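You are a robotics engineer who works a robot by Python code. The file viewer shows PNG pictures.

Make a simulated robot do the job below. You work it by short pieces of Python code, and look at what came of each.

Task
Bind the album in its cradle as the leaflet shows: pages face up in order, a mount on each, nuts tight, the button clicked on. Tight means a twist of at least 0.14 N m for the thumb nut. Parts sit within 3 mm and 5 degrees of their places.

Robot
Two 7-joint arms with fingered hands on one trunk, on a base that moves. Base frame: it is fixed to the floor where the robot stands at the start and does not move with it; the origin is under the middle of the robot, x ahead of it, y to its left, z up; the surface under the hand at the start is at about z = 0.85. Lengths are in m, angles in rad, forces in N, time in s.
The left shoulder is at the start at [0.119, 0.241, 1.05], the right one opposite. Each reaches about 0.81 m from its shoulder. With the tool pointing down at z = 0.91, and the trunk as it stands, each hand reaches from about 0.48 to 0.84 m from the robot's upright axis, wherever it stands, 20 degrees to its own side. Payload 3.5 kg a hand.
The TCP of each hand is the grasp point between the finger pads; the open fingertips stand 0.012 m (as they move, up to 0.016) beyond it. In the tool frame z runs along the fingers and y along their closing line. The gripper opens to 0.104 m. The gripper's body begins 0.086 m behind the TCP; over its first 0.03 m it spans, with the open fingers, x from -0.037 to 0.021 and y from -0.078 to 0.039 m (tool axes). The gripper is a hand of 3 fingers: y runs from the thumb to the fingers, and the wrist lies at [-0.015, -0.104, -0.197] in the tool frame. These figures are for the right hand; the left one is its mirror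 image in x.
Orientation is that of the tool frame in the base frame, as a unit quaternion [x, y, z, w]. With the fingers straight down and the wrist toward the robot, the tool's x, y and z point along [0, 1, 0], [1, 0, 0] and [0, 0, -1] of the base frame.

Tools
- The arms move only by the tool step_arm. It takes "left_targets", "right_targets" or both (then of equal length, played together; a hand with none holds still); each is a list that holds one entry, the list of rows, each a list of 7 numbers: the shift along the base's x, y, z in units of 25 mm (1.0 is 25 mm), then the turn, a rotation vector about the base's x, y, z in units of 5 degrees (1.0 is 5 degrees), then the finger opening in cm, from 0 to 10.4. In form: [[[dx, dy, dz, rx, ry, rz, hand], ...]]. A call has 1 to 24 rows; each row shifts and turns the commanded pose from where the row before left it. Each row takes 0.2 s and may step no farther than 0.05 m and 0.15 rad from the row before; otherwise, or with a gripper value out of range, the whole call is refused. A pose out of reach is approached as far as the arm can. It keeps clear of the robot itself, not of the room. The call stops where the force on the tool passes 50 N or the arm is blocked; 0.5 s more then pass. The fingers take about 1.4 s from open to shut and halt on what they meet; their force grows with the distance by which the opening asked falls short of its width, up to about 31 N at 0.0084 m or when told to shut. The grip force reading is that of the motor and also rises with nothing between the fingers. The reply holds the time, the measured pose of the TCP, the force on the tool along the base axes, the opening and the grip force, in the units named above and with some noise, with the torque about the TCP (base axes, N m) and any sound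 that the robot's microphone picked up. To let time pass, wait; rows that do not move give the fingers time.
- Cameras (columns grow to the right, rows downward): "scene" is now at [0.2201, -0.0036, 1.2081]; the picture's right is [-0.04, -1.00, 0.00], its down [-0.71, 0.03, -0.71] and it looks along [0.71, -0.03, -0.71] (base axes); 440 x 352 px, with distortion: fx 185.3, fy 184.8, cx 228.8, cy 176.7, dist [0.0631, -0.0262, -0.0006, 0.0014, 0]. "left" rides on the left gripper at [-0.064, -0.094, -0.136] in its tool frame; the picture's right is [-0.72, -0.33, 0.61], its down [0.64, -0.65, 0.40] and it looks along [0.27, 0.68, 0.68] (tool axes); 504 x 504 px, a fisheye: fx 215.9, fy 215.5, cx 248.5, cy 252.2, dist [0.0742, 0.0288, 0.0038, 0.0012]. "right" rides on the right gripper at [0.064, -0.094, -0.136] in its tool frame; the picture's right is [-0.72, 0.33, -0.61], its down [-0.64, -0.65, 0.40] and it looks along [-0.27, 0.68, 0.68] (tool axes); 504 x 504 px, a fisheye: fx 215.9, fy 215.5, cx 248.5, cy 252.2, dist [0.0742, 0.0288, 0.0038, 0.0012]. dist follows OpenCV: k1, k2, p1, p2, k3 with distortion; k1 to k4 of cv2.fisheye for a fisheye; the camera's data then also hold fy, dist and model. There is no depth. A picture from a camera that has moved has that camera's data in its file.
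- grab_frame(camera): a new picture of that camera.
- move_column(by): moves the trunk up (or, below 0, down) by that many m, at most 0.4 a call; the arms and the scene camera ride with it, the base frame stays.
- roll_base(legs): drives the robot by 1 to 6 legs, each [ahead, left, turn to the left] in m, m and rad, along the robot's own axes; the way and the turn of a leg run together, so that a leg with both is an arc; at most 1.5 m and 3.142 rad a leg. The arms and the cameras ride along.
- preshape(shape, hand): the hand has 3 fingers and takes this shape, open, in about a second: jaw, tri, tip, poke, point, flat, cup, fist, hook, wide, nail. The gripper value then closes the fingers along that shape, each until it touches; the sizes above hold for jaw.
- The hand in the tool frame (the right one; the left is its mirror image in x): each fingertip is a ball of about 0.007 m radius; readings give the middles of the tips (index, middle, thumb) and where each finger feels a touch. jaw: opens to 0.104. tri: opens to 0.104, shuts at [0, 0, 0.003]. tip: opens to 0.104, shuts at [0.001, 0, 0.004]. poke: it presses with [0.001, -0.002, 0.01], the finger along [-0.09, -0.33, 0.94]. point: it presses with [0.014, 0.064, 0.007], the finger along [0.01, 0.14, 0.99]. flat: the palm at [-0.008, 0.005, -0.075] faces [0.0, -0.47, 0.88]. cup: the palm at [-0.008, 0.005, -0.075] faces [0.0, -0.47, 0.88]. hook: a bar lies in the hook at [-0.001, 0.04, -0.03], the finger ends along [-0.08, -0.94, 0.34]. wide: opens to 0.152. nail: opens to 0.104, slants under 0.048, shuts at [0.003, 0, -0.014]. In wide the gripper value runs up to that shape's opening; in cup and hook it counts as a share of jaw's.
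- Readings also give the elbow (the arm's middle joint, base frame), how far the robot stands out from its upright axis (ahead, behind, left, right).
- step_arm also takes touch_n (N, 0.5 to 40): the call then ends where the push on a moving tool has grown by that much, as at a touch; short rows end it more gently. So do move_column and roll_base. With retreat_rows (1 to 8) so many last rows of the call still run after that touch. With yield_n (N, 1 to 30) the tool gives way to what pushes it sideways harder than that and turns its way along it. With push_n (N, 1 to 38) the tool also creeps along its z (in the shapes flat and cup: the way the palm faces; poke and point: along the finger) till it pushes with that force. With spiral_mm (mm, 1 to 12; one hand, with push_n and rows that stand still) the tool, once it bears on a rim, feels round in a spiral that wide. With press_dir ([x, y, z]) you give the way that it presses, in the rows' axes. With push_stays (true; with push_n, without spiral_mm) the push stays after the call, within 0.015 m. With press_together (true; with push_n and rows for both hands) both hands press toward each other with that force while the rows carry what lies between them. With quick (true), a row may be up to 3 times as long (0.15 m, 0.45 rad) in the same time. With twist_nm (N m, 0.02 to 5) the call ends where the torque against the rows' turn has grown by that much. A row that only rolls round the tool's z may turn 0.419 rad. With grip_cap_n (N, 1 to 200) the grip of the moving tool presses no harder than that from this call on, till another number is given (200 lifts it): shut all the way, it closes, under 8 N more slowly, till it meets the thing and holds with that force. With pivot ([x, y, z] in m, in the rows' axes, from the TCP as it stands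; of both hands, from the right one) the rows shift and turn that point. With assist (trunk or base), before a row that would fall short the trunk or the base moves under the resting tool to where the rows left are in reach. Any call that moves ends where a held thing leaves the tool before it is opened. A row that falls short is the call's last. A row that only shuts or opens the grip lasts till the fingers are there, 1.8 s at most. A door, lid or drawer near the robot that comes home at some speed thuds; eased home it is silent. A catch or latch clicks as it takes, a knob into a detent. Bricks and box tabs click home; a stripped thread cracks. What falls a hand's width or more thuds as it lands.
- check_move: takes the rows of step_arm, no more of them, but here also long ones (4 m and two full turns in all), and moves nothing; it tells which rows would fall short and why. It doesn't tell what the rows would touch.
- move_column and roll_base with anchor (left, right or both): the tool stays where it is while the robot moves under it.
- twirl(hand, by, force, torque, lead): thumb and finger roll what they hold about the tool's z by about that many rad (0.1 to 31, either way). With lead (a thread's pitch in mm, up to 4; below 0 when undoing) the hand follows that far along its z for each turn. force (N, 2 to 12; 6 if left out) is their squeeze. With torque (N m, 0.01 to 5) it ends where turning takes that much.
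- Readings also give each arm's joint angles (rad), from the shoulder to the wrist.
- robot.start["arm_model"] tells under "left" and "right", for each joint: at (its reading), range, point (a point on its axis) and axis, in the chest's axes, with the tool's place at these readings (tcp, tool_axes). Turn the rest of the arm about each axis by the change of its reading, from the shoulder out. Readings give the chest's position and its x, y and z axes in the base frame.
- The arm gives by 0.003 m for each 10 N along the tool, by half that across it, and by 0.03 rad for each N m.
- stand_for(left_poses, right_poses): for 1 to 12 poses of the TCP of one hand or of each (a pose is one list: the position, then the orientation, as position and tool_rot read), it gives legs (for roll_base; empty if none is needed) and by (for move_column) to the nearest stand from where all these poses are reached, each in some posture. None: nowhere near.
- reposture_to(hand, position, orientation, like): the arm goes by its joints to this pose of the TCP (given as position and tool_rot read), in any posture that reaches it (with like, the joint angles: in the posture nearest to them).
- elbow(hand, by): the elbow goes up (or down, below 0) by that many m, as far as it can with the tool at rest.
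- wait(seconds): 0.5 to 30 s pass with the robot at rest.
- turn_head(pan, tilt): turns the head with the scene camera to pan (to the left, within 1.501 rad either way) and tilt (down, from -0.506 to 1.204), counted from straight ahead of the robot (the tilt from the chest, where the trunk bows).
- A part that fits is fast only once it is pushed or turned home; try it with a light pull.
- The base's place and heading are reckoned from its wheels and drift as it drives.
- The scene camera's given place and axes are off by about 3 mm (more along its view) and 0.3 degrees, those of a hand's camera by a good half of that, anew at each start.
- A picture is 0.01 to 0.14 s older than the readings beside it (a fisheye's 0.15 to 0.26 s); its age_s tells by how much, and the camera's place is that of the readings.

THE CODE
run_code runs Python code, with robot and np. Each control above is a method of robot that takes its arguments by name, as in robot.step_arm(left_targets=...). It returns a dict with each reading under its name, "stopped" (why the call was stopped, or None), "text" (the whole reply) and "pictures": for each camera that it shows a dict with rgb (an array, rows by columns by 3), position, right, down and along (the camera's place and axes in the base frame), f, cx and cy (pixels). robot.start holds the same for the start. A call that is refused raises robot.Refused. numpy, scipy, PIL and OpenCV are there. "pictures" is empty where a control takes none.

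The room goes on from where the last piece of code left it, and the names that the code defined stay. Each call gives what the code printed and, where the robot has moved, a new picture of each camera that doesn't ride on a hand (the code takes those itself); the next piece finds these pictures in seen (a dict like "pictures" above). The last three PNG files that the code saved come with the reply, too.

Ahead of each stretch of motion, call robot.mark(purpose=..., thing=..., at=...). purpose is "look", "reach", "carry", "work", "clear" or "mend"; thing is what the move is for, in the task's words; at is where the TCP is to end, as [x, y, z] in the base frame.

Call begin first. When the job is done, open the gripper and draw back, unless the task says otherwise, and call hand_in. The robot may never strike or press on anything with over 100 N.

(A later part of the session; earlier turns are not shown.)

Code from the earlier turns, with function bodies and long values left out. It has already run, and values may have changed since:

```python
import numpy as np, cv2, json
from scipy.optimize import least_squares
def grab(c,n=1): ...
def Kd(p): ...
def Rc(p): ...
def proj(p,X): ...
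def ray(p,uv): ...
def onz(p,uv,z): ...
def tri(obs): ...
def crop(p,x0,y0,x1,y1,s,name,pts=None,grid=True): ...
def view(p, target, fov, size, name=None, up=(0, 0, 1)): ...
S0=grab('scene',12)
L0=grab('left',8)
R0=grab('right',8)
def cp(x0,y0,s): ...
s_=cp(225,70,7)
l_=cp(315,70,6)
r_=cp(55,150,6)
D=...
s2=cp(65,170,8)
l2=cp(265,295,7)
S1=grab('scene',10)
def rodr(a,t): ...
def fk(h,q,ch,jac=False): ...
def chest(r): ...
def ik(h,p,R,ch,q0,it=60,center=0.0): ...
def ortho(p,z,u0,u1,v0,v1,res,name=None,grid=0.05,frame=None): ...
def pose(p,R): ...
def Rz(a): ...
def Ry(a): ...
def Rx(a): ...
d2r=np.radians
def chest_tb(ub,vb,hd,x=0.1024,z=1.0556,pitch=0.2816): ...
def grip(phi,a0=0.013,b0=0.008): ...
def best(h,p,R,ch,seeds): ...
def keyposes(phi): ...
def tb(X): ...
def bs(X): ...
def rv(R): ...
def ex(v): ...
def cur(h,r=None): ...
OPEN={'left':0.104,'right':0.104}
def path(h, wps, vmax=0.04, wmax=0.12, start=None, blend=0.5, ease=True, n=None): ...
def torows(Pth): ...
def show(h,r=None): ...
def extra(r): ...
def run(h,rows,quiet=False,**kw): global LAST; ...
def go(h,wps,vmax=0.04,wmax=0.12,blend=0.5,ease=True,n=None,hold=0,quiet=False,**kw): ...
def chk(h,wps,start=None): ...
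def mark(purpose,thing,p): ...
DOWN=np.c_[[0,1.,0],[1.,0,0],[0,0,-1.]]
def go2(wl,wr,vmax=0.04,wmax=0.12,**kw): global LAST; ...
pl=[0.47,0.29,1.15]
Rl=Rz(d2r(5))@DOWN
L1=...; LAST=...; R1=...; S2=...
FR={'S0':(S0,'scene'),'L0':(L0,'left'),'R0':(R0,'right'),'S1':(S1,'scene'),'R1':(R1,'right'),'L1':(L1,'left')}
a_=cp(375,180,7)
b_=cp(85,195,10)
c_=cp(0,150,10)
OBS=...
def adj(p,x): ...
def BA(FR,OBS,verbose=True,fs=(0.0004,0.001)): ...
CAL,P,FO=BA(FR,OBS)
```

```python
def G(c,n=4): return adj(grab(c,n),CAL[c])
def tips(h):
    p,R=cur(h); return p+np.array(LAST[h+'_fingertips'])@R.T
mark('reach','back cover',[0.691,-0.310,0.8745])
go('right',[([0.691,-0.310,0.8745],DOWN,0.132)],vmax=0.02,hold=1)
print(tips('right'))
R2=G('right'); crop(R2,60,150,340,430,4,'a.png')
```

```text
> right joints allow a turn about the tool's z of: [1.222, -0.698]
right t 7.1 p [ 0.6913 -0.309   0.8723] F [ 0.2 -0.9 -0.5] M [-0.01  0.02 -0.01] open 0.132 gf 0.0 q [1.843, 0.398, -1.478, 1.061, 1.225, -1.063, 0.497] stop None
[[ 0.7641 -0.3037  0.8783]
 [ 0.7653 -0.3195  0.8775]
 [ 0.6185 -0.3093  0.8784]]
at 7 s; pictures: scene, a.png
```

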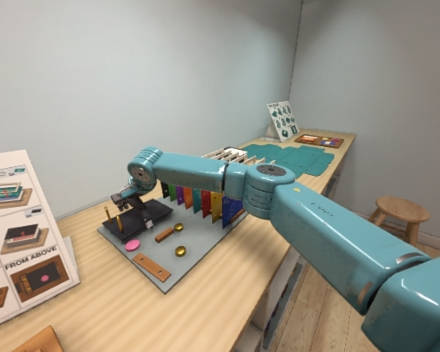

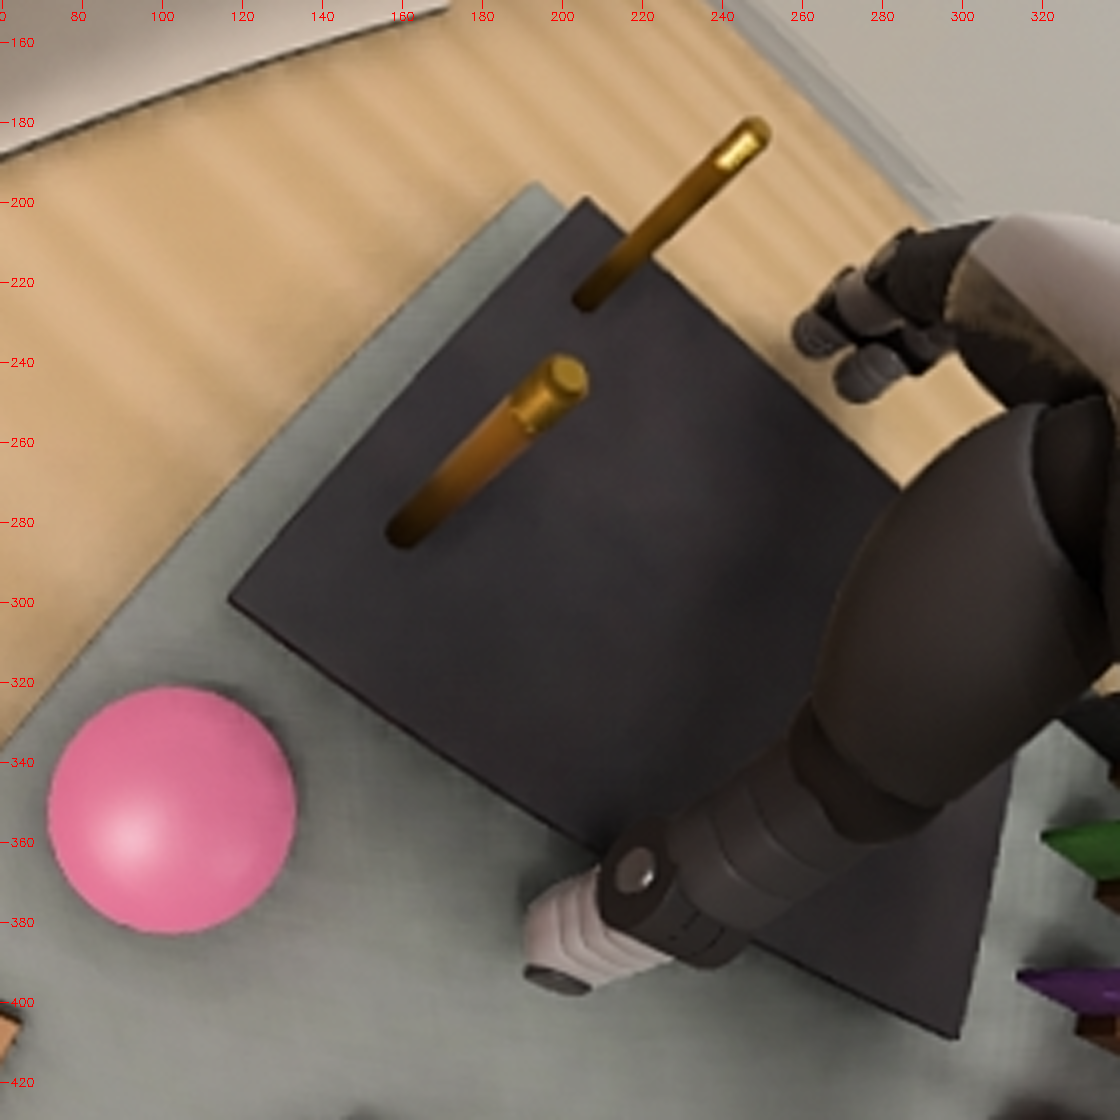

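```python
LAST=run('right',[[0,0,0.0015/0.025,0,0,0,12.4],[0,0,0,0,0,0,10.0],[0,0,0,0,0,0,10.0],[0,0,0,0,0,0,10.0]],grip_cap_n=16)
print(LAST['text']); print(tips('right'))
R3=G('right'); crop(R3,60,150,340,430,4,'a.png')
```

```text
> left_mean force: [0.22, 0.31, 0.16]
  > right_mean force: [-0.68, -0.1, 2.05]
  > right_touch: [[0.0064, 0.0555, 0.0004], [-0.0103, 0.0558, 0.004], [-0.0006, -0.0576, -0.0011]]
  > right joints allow a turn about the tool's z of: [1.222, -0.698]
right t 8.8 p [ 0.6912 -0.3089  0.8762] F [-0.3  0.4  3.3] M [ 0.03 -0.08 -0.03] open 0.1098 gf 16.0 q [1.847, 0.4, -1.477, 1.065, 1.225, -1.065, 0.499] stop None
time: 8.8
left_position: [0.3926, 0.3877, 1.1505]
left_tool_rot: [0.59, 0.808, 0.001, 0.001]
left_contact_force: [-0.5, -0.1, 0.3]
left_mean force: [0.22, 0.31, 0.16]
left_moment: [0.01, -0.02, -0.02]
left_opening: 0.1039
left_finger_force: 0.0
left_shape: jaw
left_fingertips: [[-0.0054, 0.0586, 0.0042], [0.0114, 0.0593, 0.0038], [0.0001, -0.0581, 0.0018]]
left_joint angles: [2.939, 1.304, -1.611, 1.988, 1.703, -2.011, 0.922]
left_elbow: [0.1692, 0.5247, 1.1469]
right_position: [0.7432, -0.1442, 0.8762]
right_tool_rot: [0.621, 0.784, 0.002, 0.002]
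right_contact_force: [-0.4, 0.3, 3.3]
right_mean force: [-0.68, -0.1, 2.05]
right_moment: [0.05, -0.07, -0.03]
right_opening: 0.1098
right_finger_force: 16.0
right_shape: wide
right_fingertips: [[0.0055, 0.061, 0.0023], [-0.011, 0.0611, 0.0031], [-0.0007, -0.063, -0.0013]]
right_touch: [[0.0064, 0.0555, 0.0004], [-0.0103, 0.0558, 0.004], [-0.0006, -0.0576, -0.0011]]
right_joint angles: [1.847, 0.4, -1.477, 1.065, 1.225, -1.065, 0.499]
right_elbow: [0.408, -0.3317, 1.0528]
right joints allow a turn about the tool's z of: [1.222, -0.698]
trunk travel left (down, up): [-0.15, 0.604]
robot x, y, heading: [-0.0029, -0.0025, 0.003]
stands out: [0.823, 0.24, 0.589, 0.399]
chest position: [0.0988, 0.0009, 1.0559]
chest axes: [[0.9608, 0.0, -0.2771], [0.0, 1.0, 0.0], [0.2771, 0.0, 0.9608]]
head pan, tilt: [-0.702, 0.452]
[[ 0.7522 -0.3033  0.8742]
 [ 0.7523 -0.3198  0.8735]
 [ 0.6282 -0.3097  0.8771]]
at 9 s; pictures: scene, a.png
```

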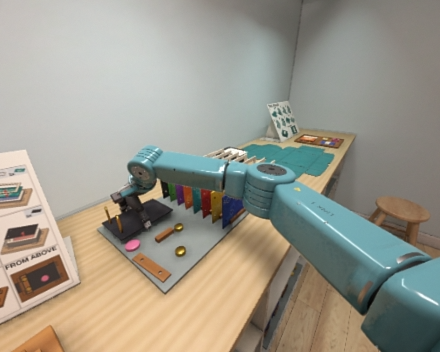

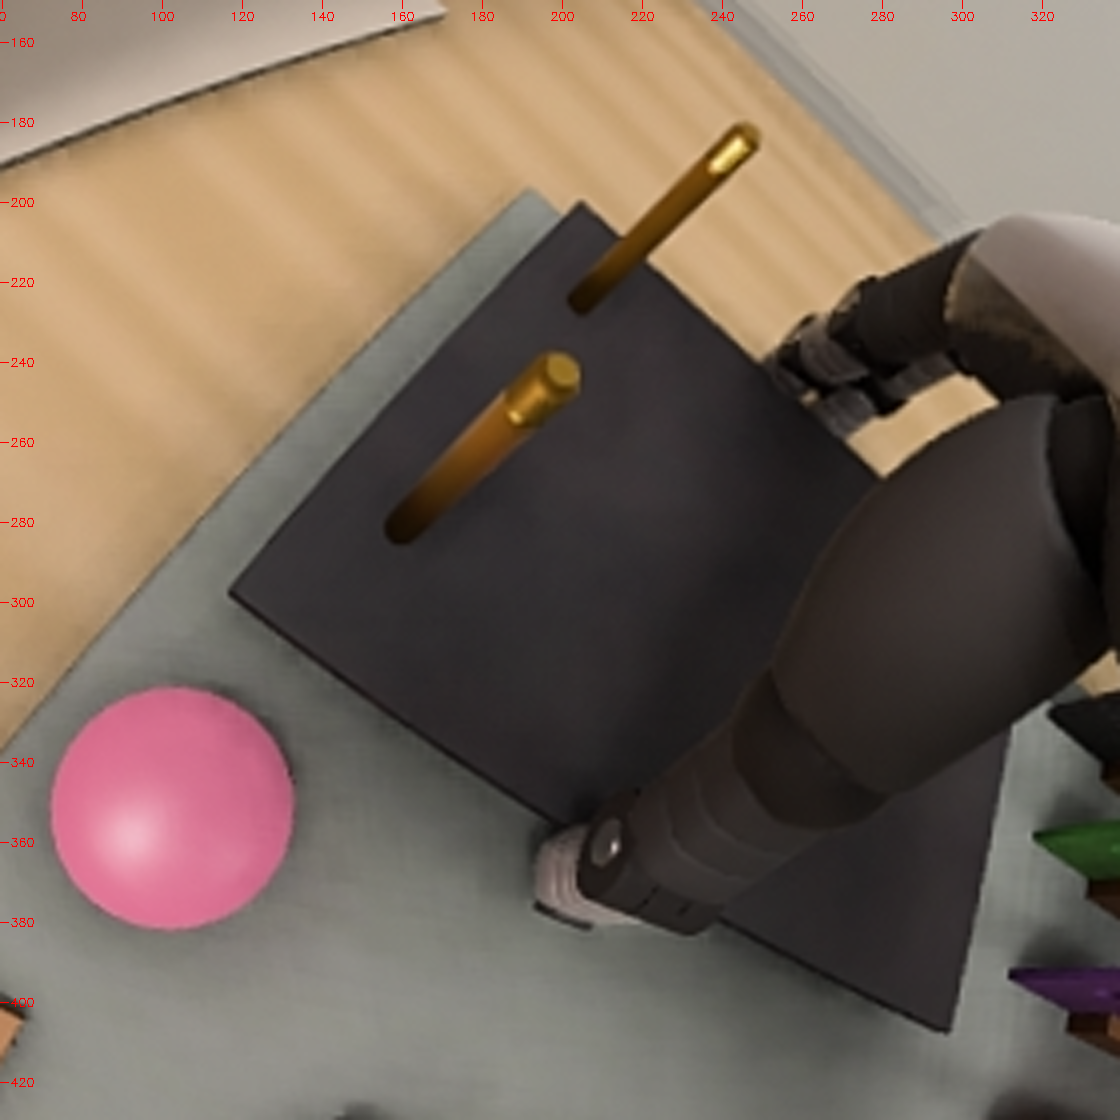

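```python
mark('carry','back cover',[0.454,0.052,0.88])
p,R=cur('right')
go('right',[(p+[-0.002,0,0.025],None,0.10)],vmax=0.012)
print(LAST['right_touch'],LAST['right_fingertips'])
R4=G('right'); crop(R4,60,150,340,430,4,'a.png')
```

```text
> right_touch: [[0.006, 0.0562, 0.0027], [-0.011, 0.056, 0.003], [-0.0004, -0.058, -0.0013]]
  > right joints allow a turn about the tool's z of: [1.222, -0.698]
right t 10.0 p [ 0.6896 -0.3102  0.9002] F [ 0.1 -0.3 -1.4] M [ 0.01 -0.   -0.01] open 0.1093 gf 15.9 q [1.883, 0.398, -1.454, 1.059, 1.246, -1.114, 0.482] stop None
[[0.006, 0.0562, 0.0027], [-0.011, 0.056, 0.003], [-0.0004, -0.058, -0.0013]] [[0.0074, 0.0595, 0.0016], [-0.011, 0.0611, 0.0031], [-0.0007, -0.0622, -0.0005]]
at 10 s; pictures: scene, a.png
```

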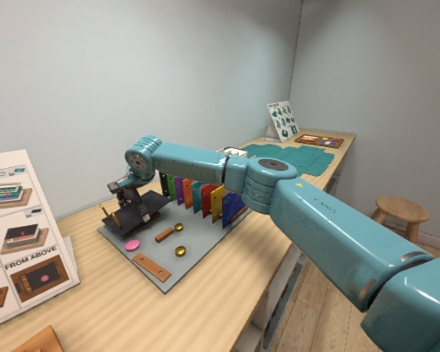

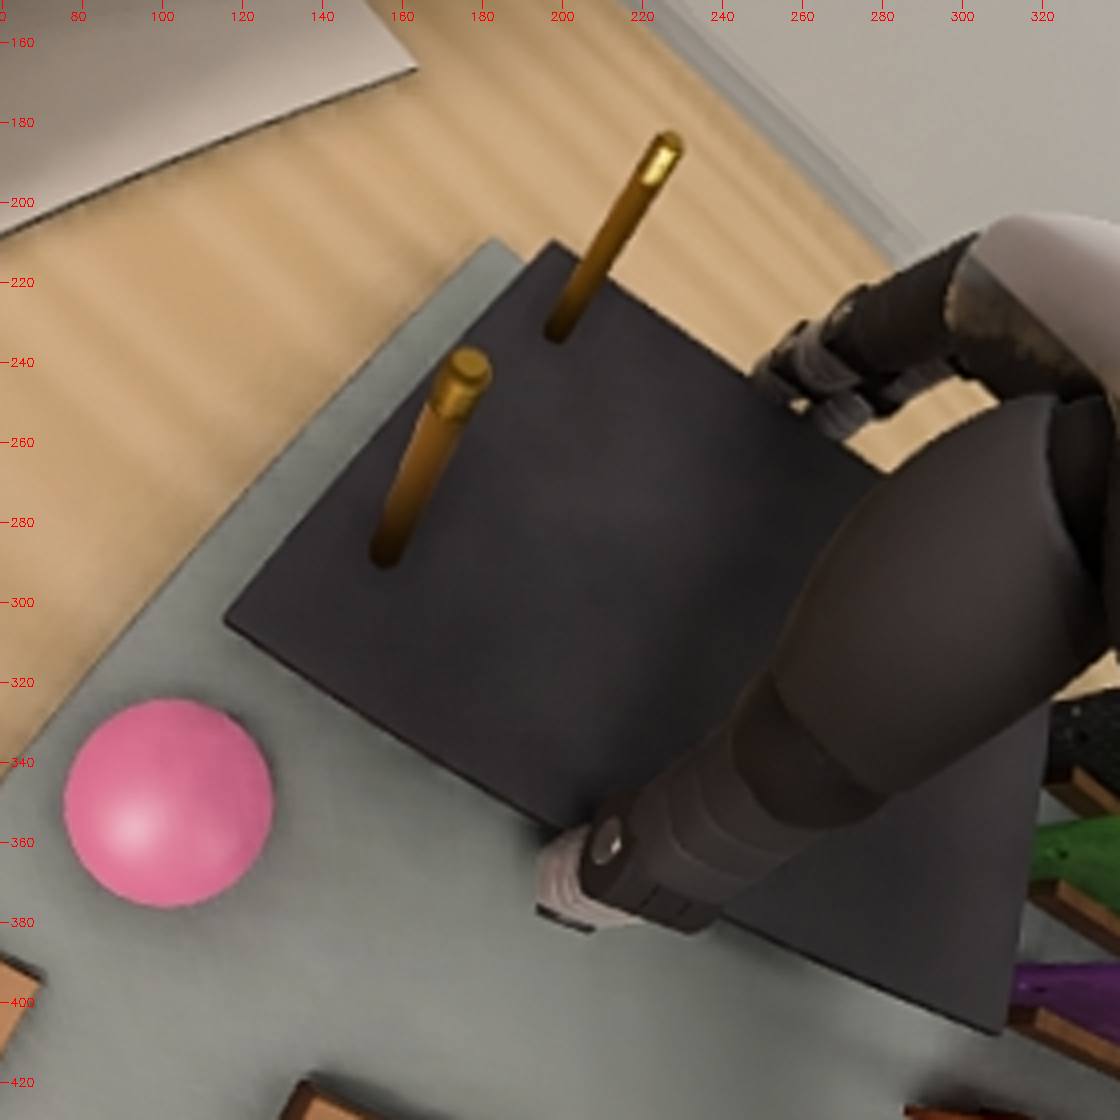

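```python
def fitpose(obs,p0,R0_,sig=None,prior=None):
    # obs: list of (pic, model point, uv); table frame pose
    def res(x):
        R=ex(x[3:])@R0_; o=[proj(pc,bs(p0+x[:3]+R@np.array(m)))[0]-uv for pc,m,uv in obs]
        o=np.concatenate(o)
        return np.r_[o,x/prior] if prior is not None else o
    s=least_squares(res,np.zeros(6),x_scale=1e-3)
    return p0+s.x[:3],ex(s.x[3:])@R0_,np.round(s.fun[:2*len(obs)].reshape(-1,2),1)
c4=cp(60,150,4)
R2pts=dict(cov_fl=(586,196),cov_nl=(227,599),cov_nr=(959,1041),mat_fl=(535,180),pf_top=(755,129),pf_base=(586,300),pn_top=(568,375),pn_base=(404,533))
R2raw=adj(R2,-CAL['right']); FR['R2']=(R2raw,'right')
for k,q in R2pts.items(): OBS.append(('R2',k,c4(*q),.4))
CAL,P,FO=BA(FR,OBS,fs=(0.0005,0.002))
for k in R2pts: print(k,tb(P[k]))
print(tb(P['cov_fr']))
```

```text
cost 28.749598466077252 165 
cal [[ 0.5406 -0.2039  3.3563  0.0313 -2.9218 -1.3717]
 [-0.3371  0.8552 -1.7385  1.9275 -0.5384 -0.2524]
 [ 0.5969 -0.0205  2.1547  0.3601 -0.9796  0.5599]] 
frames [[-0.0613 -0.0558  0.0584 -0.3627 -0.0384 -0.5451]
 [-0.0972  0.0966  0.046   1.4771  0.3165 -0.2161]
 [-0.0178  0.0617  0.0904 -0.3442 -1.0119  0.0157]
 [ 0.0951  0.043  -0.0125  0.3732 -0.8248  0.1031]
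 [ 0.081   0.5516 -0.1518  1.3916  0.14   -0.0545]
 [ 0.0389  0.0384 -0.1271  0.2979 -0.8804 -0.036 ]
 [ 0.0357 -0.694   0.1555 -0.5731 -0.1123  0.6009]]
cov_fl [ 0.747  -0.2384  0.8765]
cov_nl [ 0.6331 -0.2387  0.8769]
cov_nr [ 0.6334 -0.4014  0.8764]
mat_fl [ 0.7614 -0.2257  0.8561]
pf_top [ 0.7223 -0.2529  0.9339]
pf_base [ 0.7223 -0.2532  0.8776]
pn_top [ 0.6589 -0.2535  0.934 ]
pn_base [ 0.6584 -0.2532  0.8773]
[ 0.7455 -0.4007  0.8765]
at 10 s; pictures: none, as the robot has not moved
```

```python
CM=dict(cov_fl=(0.0567,0.0813,0),cov_nl=(-0.0567,0.0813,0),cov_nr=(-0.0567,-0.0813,0),cov_fr=(0.0567,-0.0813,0),pf_top=(0.032,0.0667,0.057),pf_base=(0.032,0.0667,0),pn_top=(-0.032,0.0667,0.057),pn_base=(-0.032,0.0667,0))
R4=G('right')
o=[(R4,CM[k],c4(*q)) for k,q in dict(cov_fl=(554,239),cov_nl=(222,620),cov_nr=(1000,1037),pf_top=(669,140),pf_base=(557,332),pn_top=(468,364),pn_base=(386,554)).items()]
pc,Rcv,e=fitpose(o,np.array([0.69,-0.32,0.9]),np.eye(3)); print(pc,np.degrees(rv(Rcv)),e)
p,R=cur('right'); print(p,np.degrees(rv(R@DOWN.T)),tips('right'))
print('spine bottom z',(pc+Rcv@[0,0.081,-0.004]))
S3=G('scene'); crop(S3,85,150,200,260,9,'a.png');
```

```text
[ 0.6885 -0.3204  0.9012] [-8.8679  1.7079  0.1745] [[-0.1 -0.3]
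 [-0.  -0.9]
 [ 0.7 -0.2]
 [ 0.6  0.4]
 [-0.5  0.4]
 [-0.2  0.5]
 [-0.5 -0.1]]
[ 0.6896 -0.3102  0.9002] [-0.161   0.0185 -0.0259] [[ 0.7491 -0.3028  0.8986]
 [ 0.7507 -0.3212  0.8971]
 [ 0.6274 -0.3109  0.9007]]
spine bottom z [ 0.688  -0.241   0.8848]
at 10 s; pictures: a.png
```

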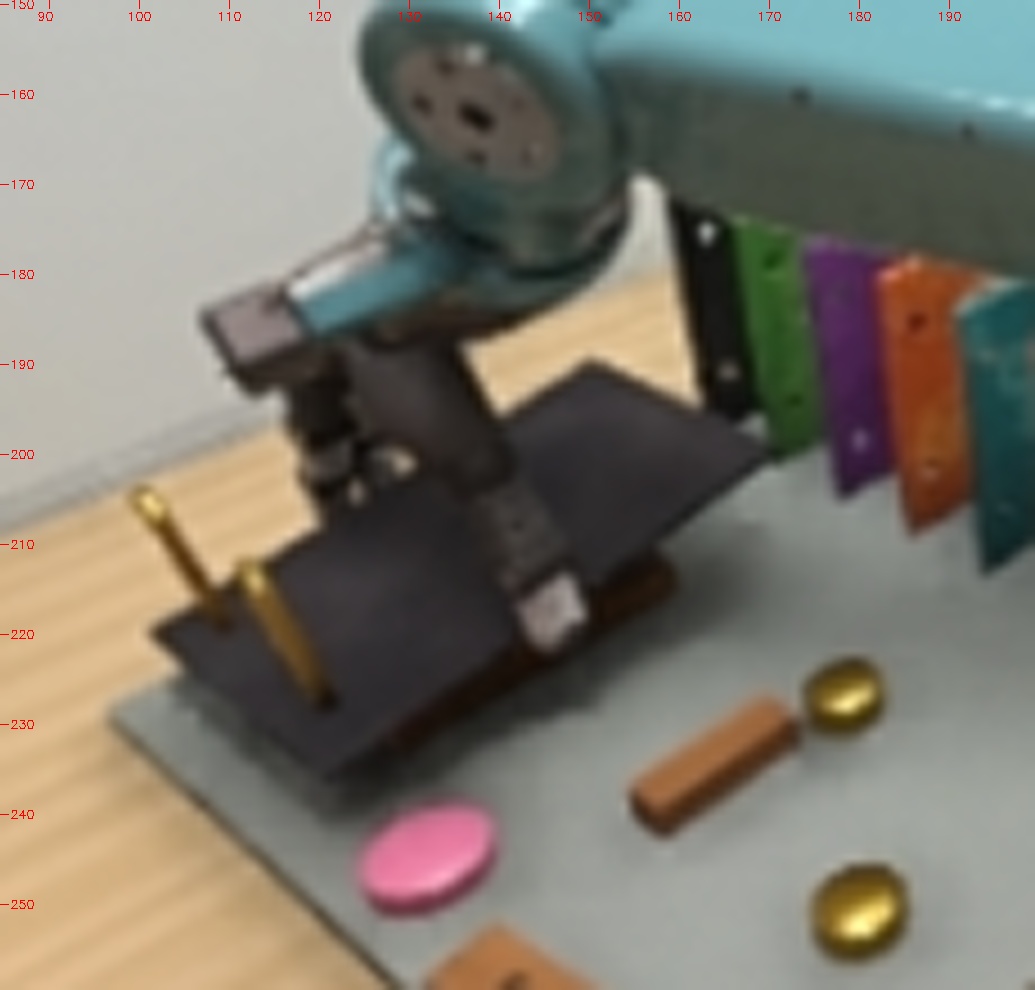

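```python
LAST=robot.wait(seconds=1.0); extra(LAST); show('right'); print(LAST['right_fingertips'])
R5=G('right'); crop(R5,60,150,340,430,4,'a.png')
print(np.abs(R5['rgbf']-R4['rgbf'])[170:310,110:250].mean())
```

```text
> left_mean force: [-0.35, -0.08, -0.09]
  > right_mean force: [-0.18, -0.02, -0.97]
  > right_touch: [[0.0046, 0.0573, 0.0018], [-0.0111, 0.0557, 0.0029], [0.0002, -0.057, -0.0007]]
right t 11.0 p [ 0.6896 -0.3103  0.9   ] F [ 0.1 -0.8 -1.9] M [ 0.01  0.01 -0.01] open 0.1101 gf 15.7 q [1.883, 0.396, -1.454, 1.059, 1.246, -1.114, 0.482] stop None
[[0.0046, 0.0616, 0.002], [-0.011, 0.0611, 0.0031], [-0.0008, -0.0616, 0.0007]]
6.968669217687075
at 11 s; pictures: scene, a.png
```

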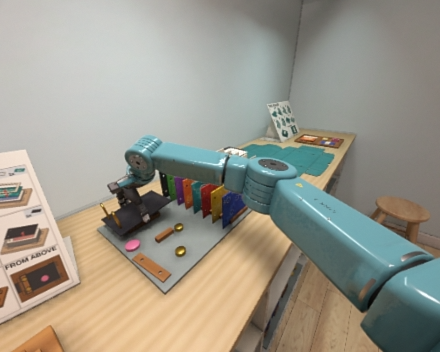

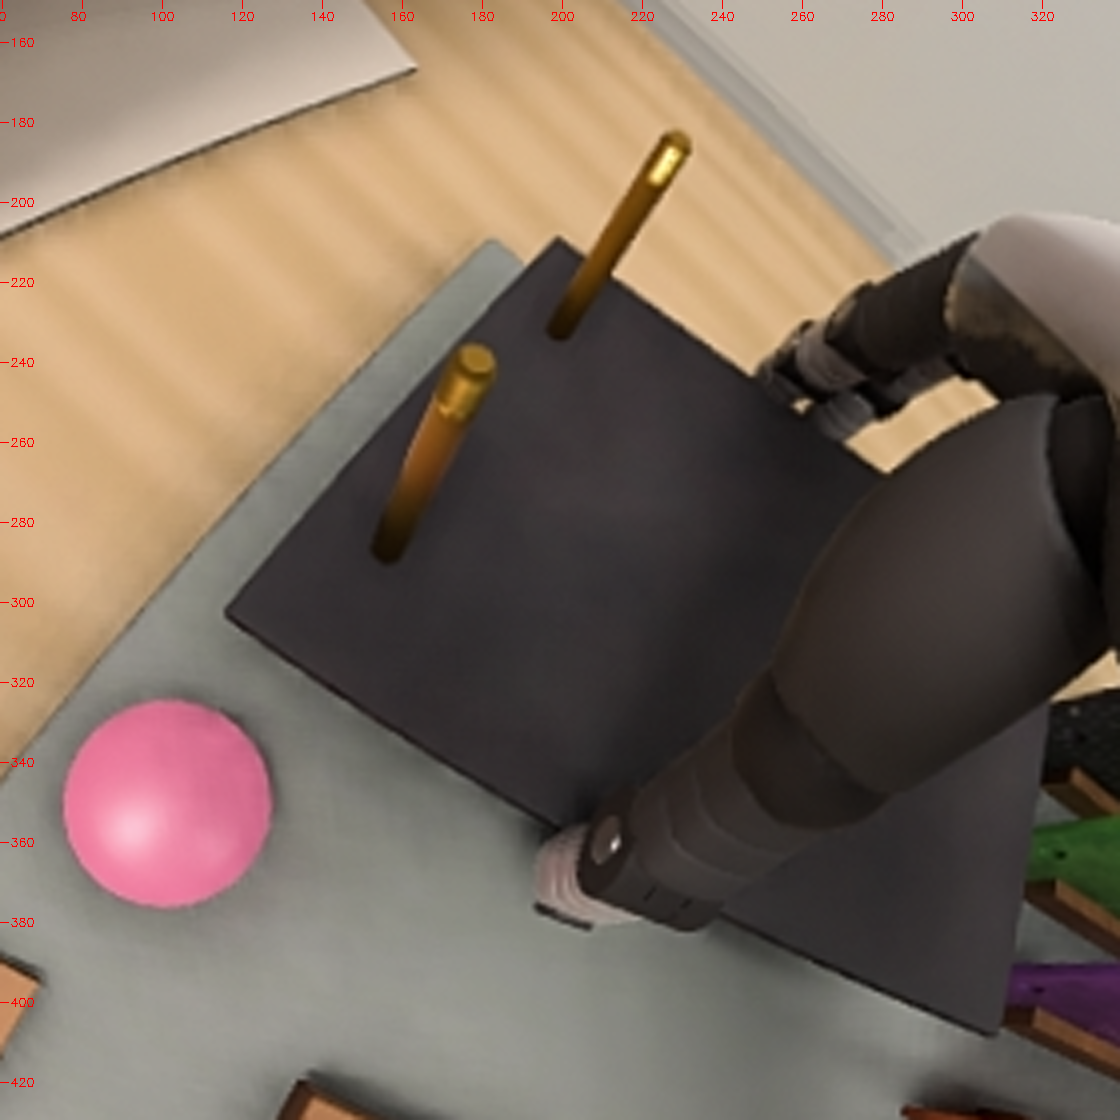

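```python
mark('carry','back cover',[0.455,0.052,0.903])
go('right',[([0.665,-0.31,0.925],DOWN,0.10),([0.485,-0.26,0.925],DOWN),([0.455,0.0,0.92],DOWN),([0.455,0.052,0.903],DOWN)],vmax=0.028)
LAST=robot.turn_head(pan=0.3,tilt=0.75)
R6=G('right'); S6=G('scene'); L6=G('left')
crop(R6,20,130,360,470,4,'a.png'); crop(S6,130,110,330,280,6,'b.png'); crop(L6,350,160,504,370,5,'c.png');
```

```text
> right joints allow a turn about the tool's z of: [1.047, -2.793]
  > stopped in row 21 (right hand): the held thing left the tool; the commanded pose is now the measured one
right t 15.5 p [0.4553 0.018  0.9137] F [-0.1 -0.3 -0.6] M [-0.04  0.03 -0.01] open 0.0968 gf 15.9 q [2.08, -0.072, -1.536, 1.852, 1.15, -1.606, 1.702] stop stopped in row 21 (right hand): the held thing left the tool; the commanded pose is now the measured one
at 17 s; pictures: scene, a.png, b.png, c.png
```

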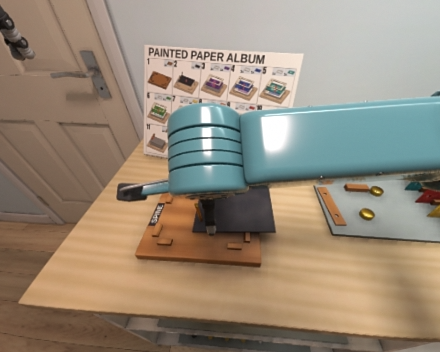

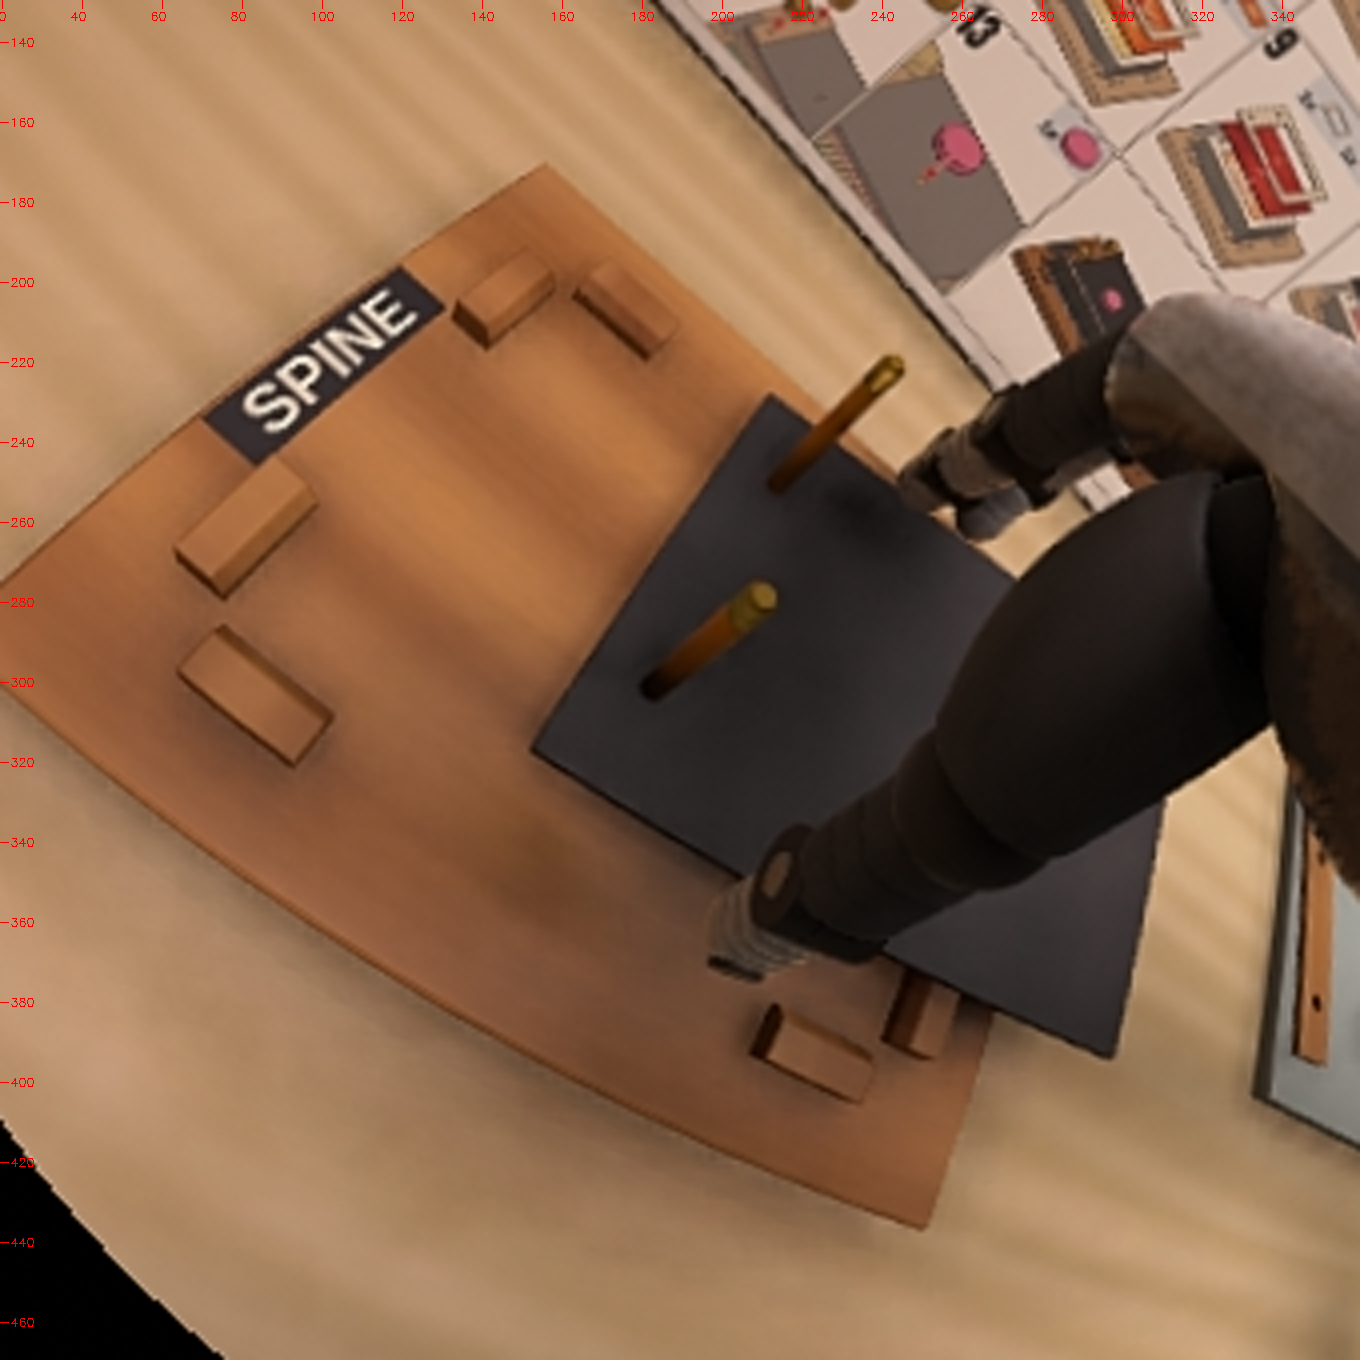

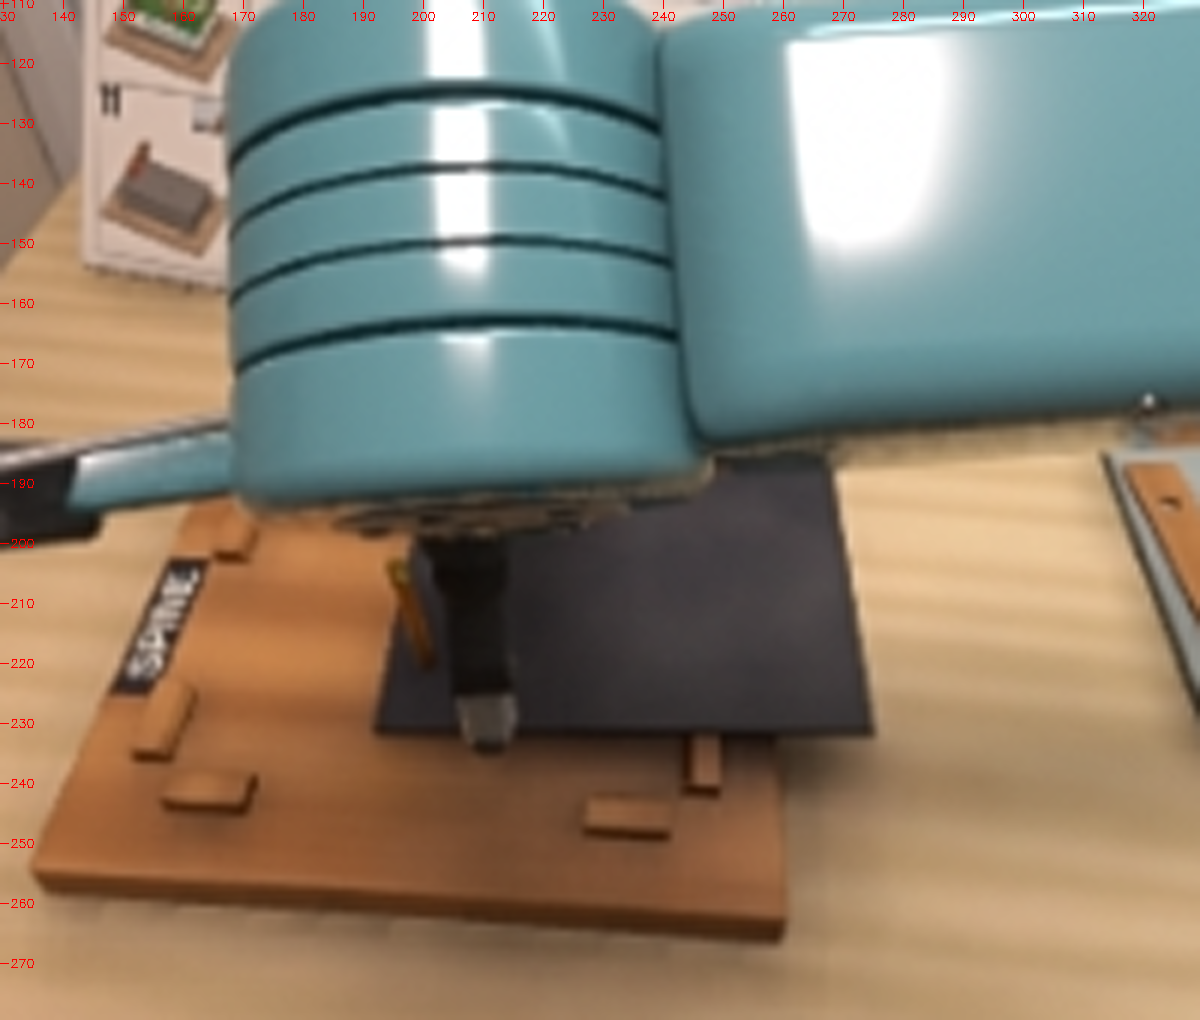

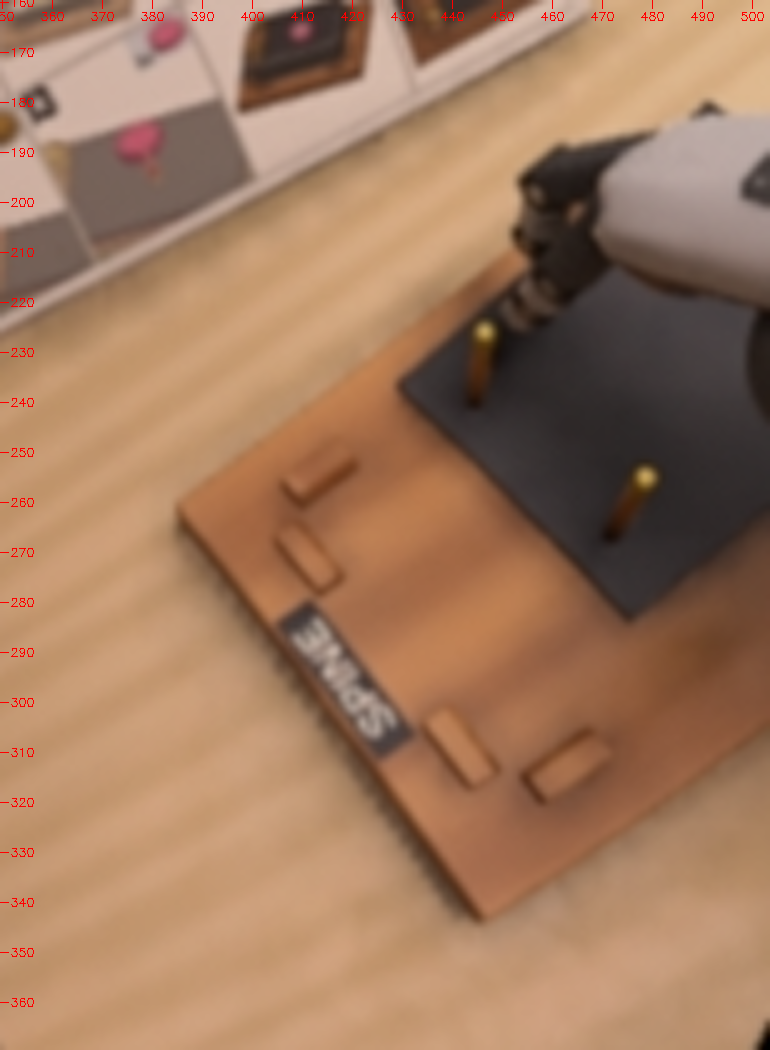

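```python
c6=cp(20,130,4); s6=cp(130,110,6); l6=cp(350,160,5)
for n,pc_,c in(('R6',R6,'right'),('S6',S6,'scene'),('L6',L6,'left')): FR[n]=(adj(pc_,-CAL[c]),c)
OBS+=[('R6','cr_fl',c6(546,162),.4),('R6','cr_nr',c6(924,1226),.7),('S6','cr_nl',s6(31,869),.4),('S6','cr_nr',s6(786,917),.4),('L6','cr_fl',l6(177,503),.4),('L6','cr_nl',l6(485,919),.4)]
o6={'R6':(c6,dict(cov_fl=(770,393),cov_nl=(530,749),cov_nr=(1114,1058),pf_top=(894,363),pf_base=(778,484),pn_top=(762,597),pn_base=(653,688))),
'S6':(s6,dict(cov_nl=(373,731),cov_nr=(875,732),pn_top=(397,566),pn_base=(428,664))),
'L6':(l6,dict(cov_fl=(397,384),cov_nl=(633,617),pf_top=(485,329),pf_base=(476,403),pn_top=(646,477),pn_base=(612,537)))}
for f,(t,d) in o6.items():
    for k,q in d.items(): OBS.append((f,k+'6',t(*q),.4))
CAL,P,FO=BA(FR,OBS,fs=(0.0005,0.002))
def FA(n): return adj(FR[n][0],CAL[FR[n][1]]+FO[n])
for k in P:
    if k.endswith('6') or k.startswith('cr'): print(k,tb(P[k]))
o=[(FA(f),CM[k],t(*q)) for f,(t,d) in o6.items() for k,q in d.items()]
pc,Rcv,e=fitpose(o,np.array([0.47,-0.03,0.88]),np.eye(3)); print(pc,np.degrees(rv(Rcv)),e.ravel())
ortho(FA('R6'),0.8695,0.35,0.565,-0.13,0.18,0.00025,'a.png',0.02);
view(FA('R6'),bs([0.70,0.06,0.97]),100,(1500,1100),'b.png');
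```

```text
cost 36.40531981964904 188 
cal [[ 0.317  -1.0973  3.172   0.4096 -3.2332 -1.8786]
 [-0.259   0.9233 -2.0734  1.9128 -1.2651 -0.4107]
 [ 0.3649  0.1876  1.4694  0.4968 -1.062  -0.0685]] 
frames [[-0.0579  0.0427  0.1973  0.0445 -0.3087 -0.8824]
 [-0.146   0.1104  0.194   1.0274  0.929  -0.6085]
 [-0.0339 -0.0015  0.1562 -0.439  -1.0648 -0.1742]
 [ 0.115   0.1158 -0.0203  1.0198 -1.0454  0.4213]
 [ 0.1683  0.487  -0.1721  1.3193 -0.1126  0.1756]
 [ 0.0901 -0.112  -0.0693 -0.5488 -0.8658  0.5936]
 [ 0.1981 -0.8381  0.1138 -0.6702 -0.4377  0.6179]
 [-0.2769  0.1901 -0.0284  0.3738  0.5574 -0.6929]
 [-0.0363 -0.2319 -0.1286 -0.9167  0.3988 -0.1484]
 [ 0.0094  0.147  -0.2182  1.2843 -1.337  -0.3962]]
cov_fl6 [0.5255 0.0639 0.8796]
cov_nl6 [0.4128 0.0607 0.8763]
cov_nr6 [ 0.4171 -0.1021  0.8883]
cr_fl [0.542  0.1548 0.8732]
cr_fr [ 0.5421 -0.0732  0.872 ]
cr_nl [0.3643 0.1553 0.8714]
cr_nr [ 0.3642 -0.0729  0.8708]
pf_base6 [0.5016 0.0486 0.8811]
pf_top6 [0.5013 0.0526 0.9365]
pn_base6 [0.4381 0.0468 0.8785]
pn_top6 [0.4372 0.0507 0.9349]
[ 0.4715 -0.0189  0.8841] [-4.1539 -1.0976  1.4661] [ 0.3 -0.1  0.5 -0.4 -0.   0.1  0.1  0.2 -0.6  0.3 -0.2  0.1 -0.2  0.2 -0.  -0.2 -0.3 -0.3 -0.3 -0.6 -0.1  0.1 -0.2 -0.3  0.2  0.6  0.1  0.4 -0.1
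 -0.1  0.2 -0.2  0.2 -0.4]
at 17 s; pictures: a.png, b.png
```

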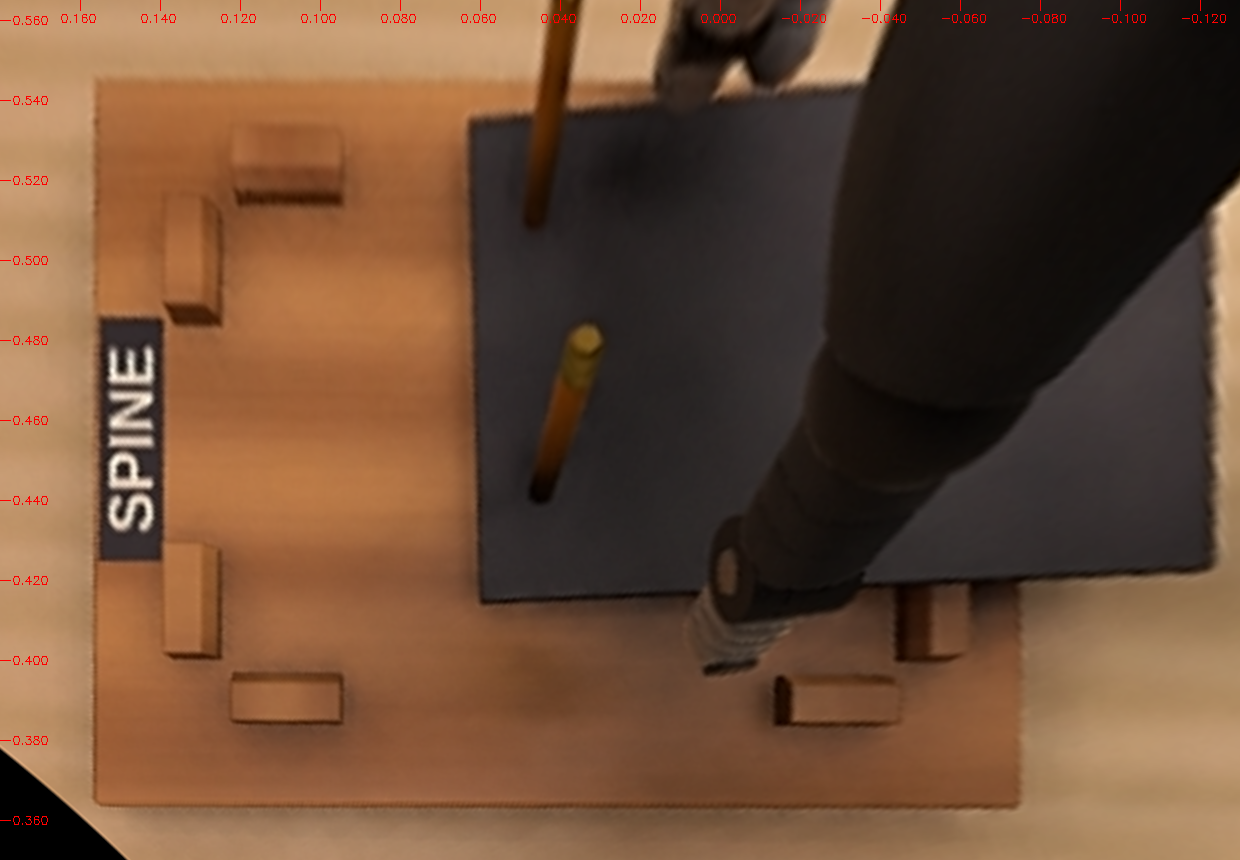

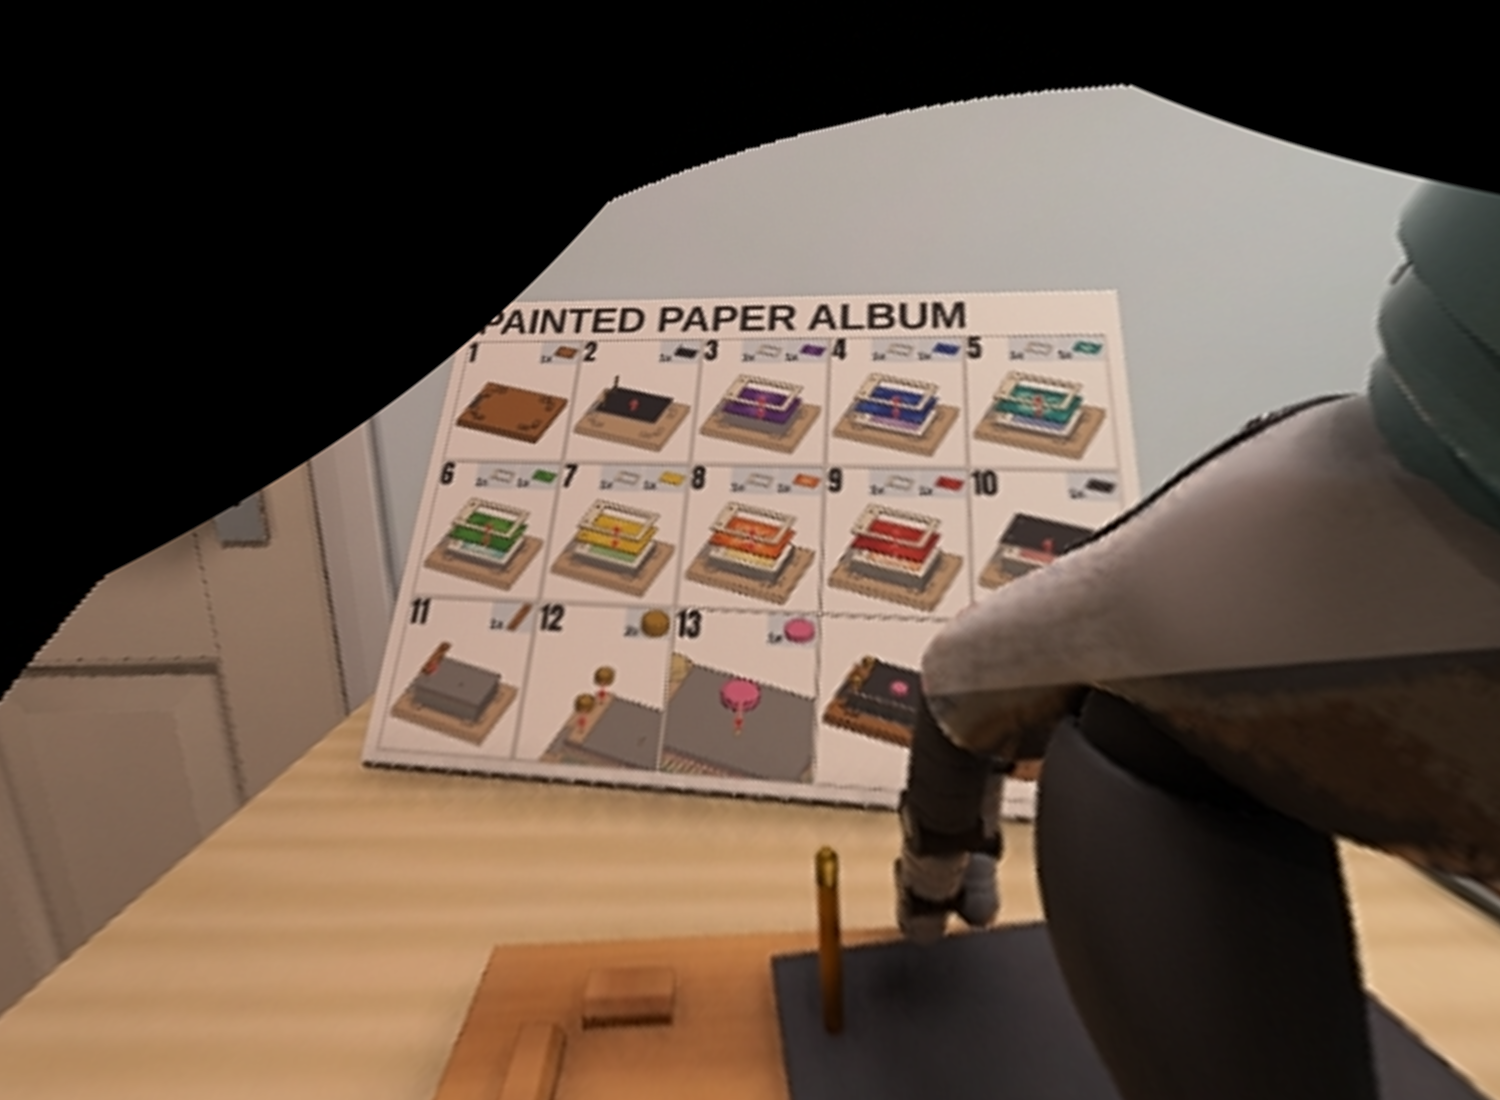

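```python
CMD={'right':cur('right'),'left':(np.array(pl),Rl)}
def go(h,wps,vmax=0.04,wmax=0.12,blend=0.5,ease=True,n=None,hold=0,quiet=False,**kw):
    Pth=path(h,wps,vmax,wmax,start=(*CMD[h],OPEN[h]),blend=blend,ease=ease,n=n); rows=torows(Pth)
    rows+= [[0,0,0,0,0,0,rows[-1][6]]]*hold
    r=run(h,rows,quiet,**kw)
    CMD[h]=cur(h) if (r['stopped'] or 'commanded pose' in r['text']) else Pth[-1][:2]
    if not quiet: print('   err mm',(cur(h)[0]-Pth[-1][0])*1000,'deg',np.degrees(rv(cur(h)[1]@Pth[-1][1].T)))
    return r
def fing(h,o,n=1,**kw):
    return run(h,[[0,0,0,0,0,0,o*100]]*n,**kw)
mark('mend','back cover',[0.4712,0.013,0.882])
Rg=Rz(d2r(1.5))@Ry(d2r(-1.5))@DOWN; OPEN['right']=0.135
go('right',[([0.4715,0.013,0.906],Rg,0.135),([0.4715,0.013,0.883],Rg,0.135)],vmax=0.008,hold=1)
print(tips('right'))
R7=G('right'); crop(R7,100,150,360,430,4,'a.png');
```

```text
> right joints allow a turn about the tool's z of: [1.047, -2.793]
right t 18.8 p [0.4707 0.0125 0.884 ] F [0.2 0.1 0.3] M [-0.03  0.01  0.02] open 0.1348 gf 0.2 q [2.025, -0.056, -1.606, 1.848, 1.054, -1.546, 1.681] stop None
   err mm [-0.8077 -0.4566  1.    ] deg [-0.0971  0.1211 -0.0598]
[[0.5448 0.0205 0.8929]
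 [0.5459 0.0033 0.8917]
 [0.3959 0.0114 0.8906]]
at 19 s; pictures: scene, a.png
```

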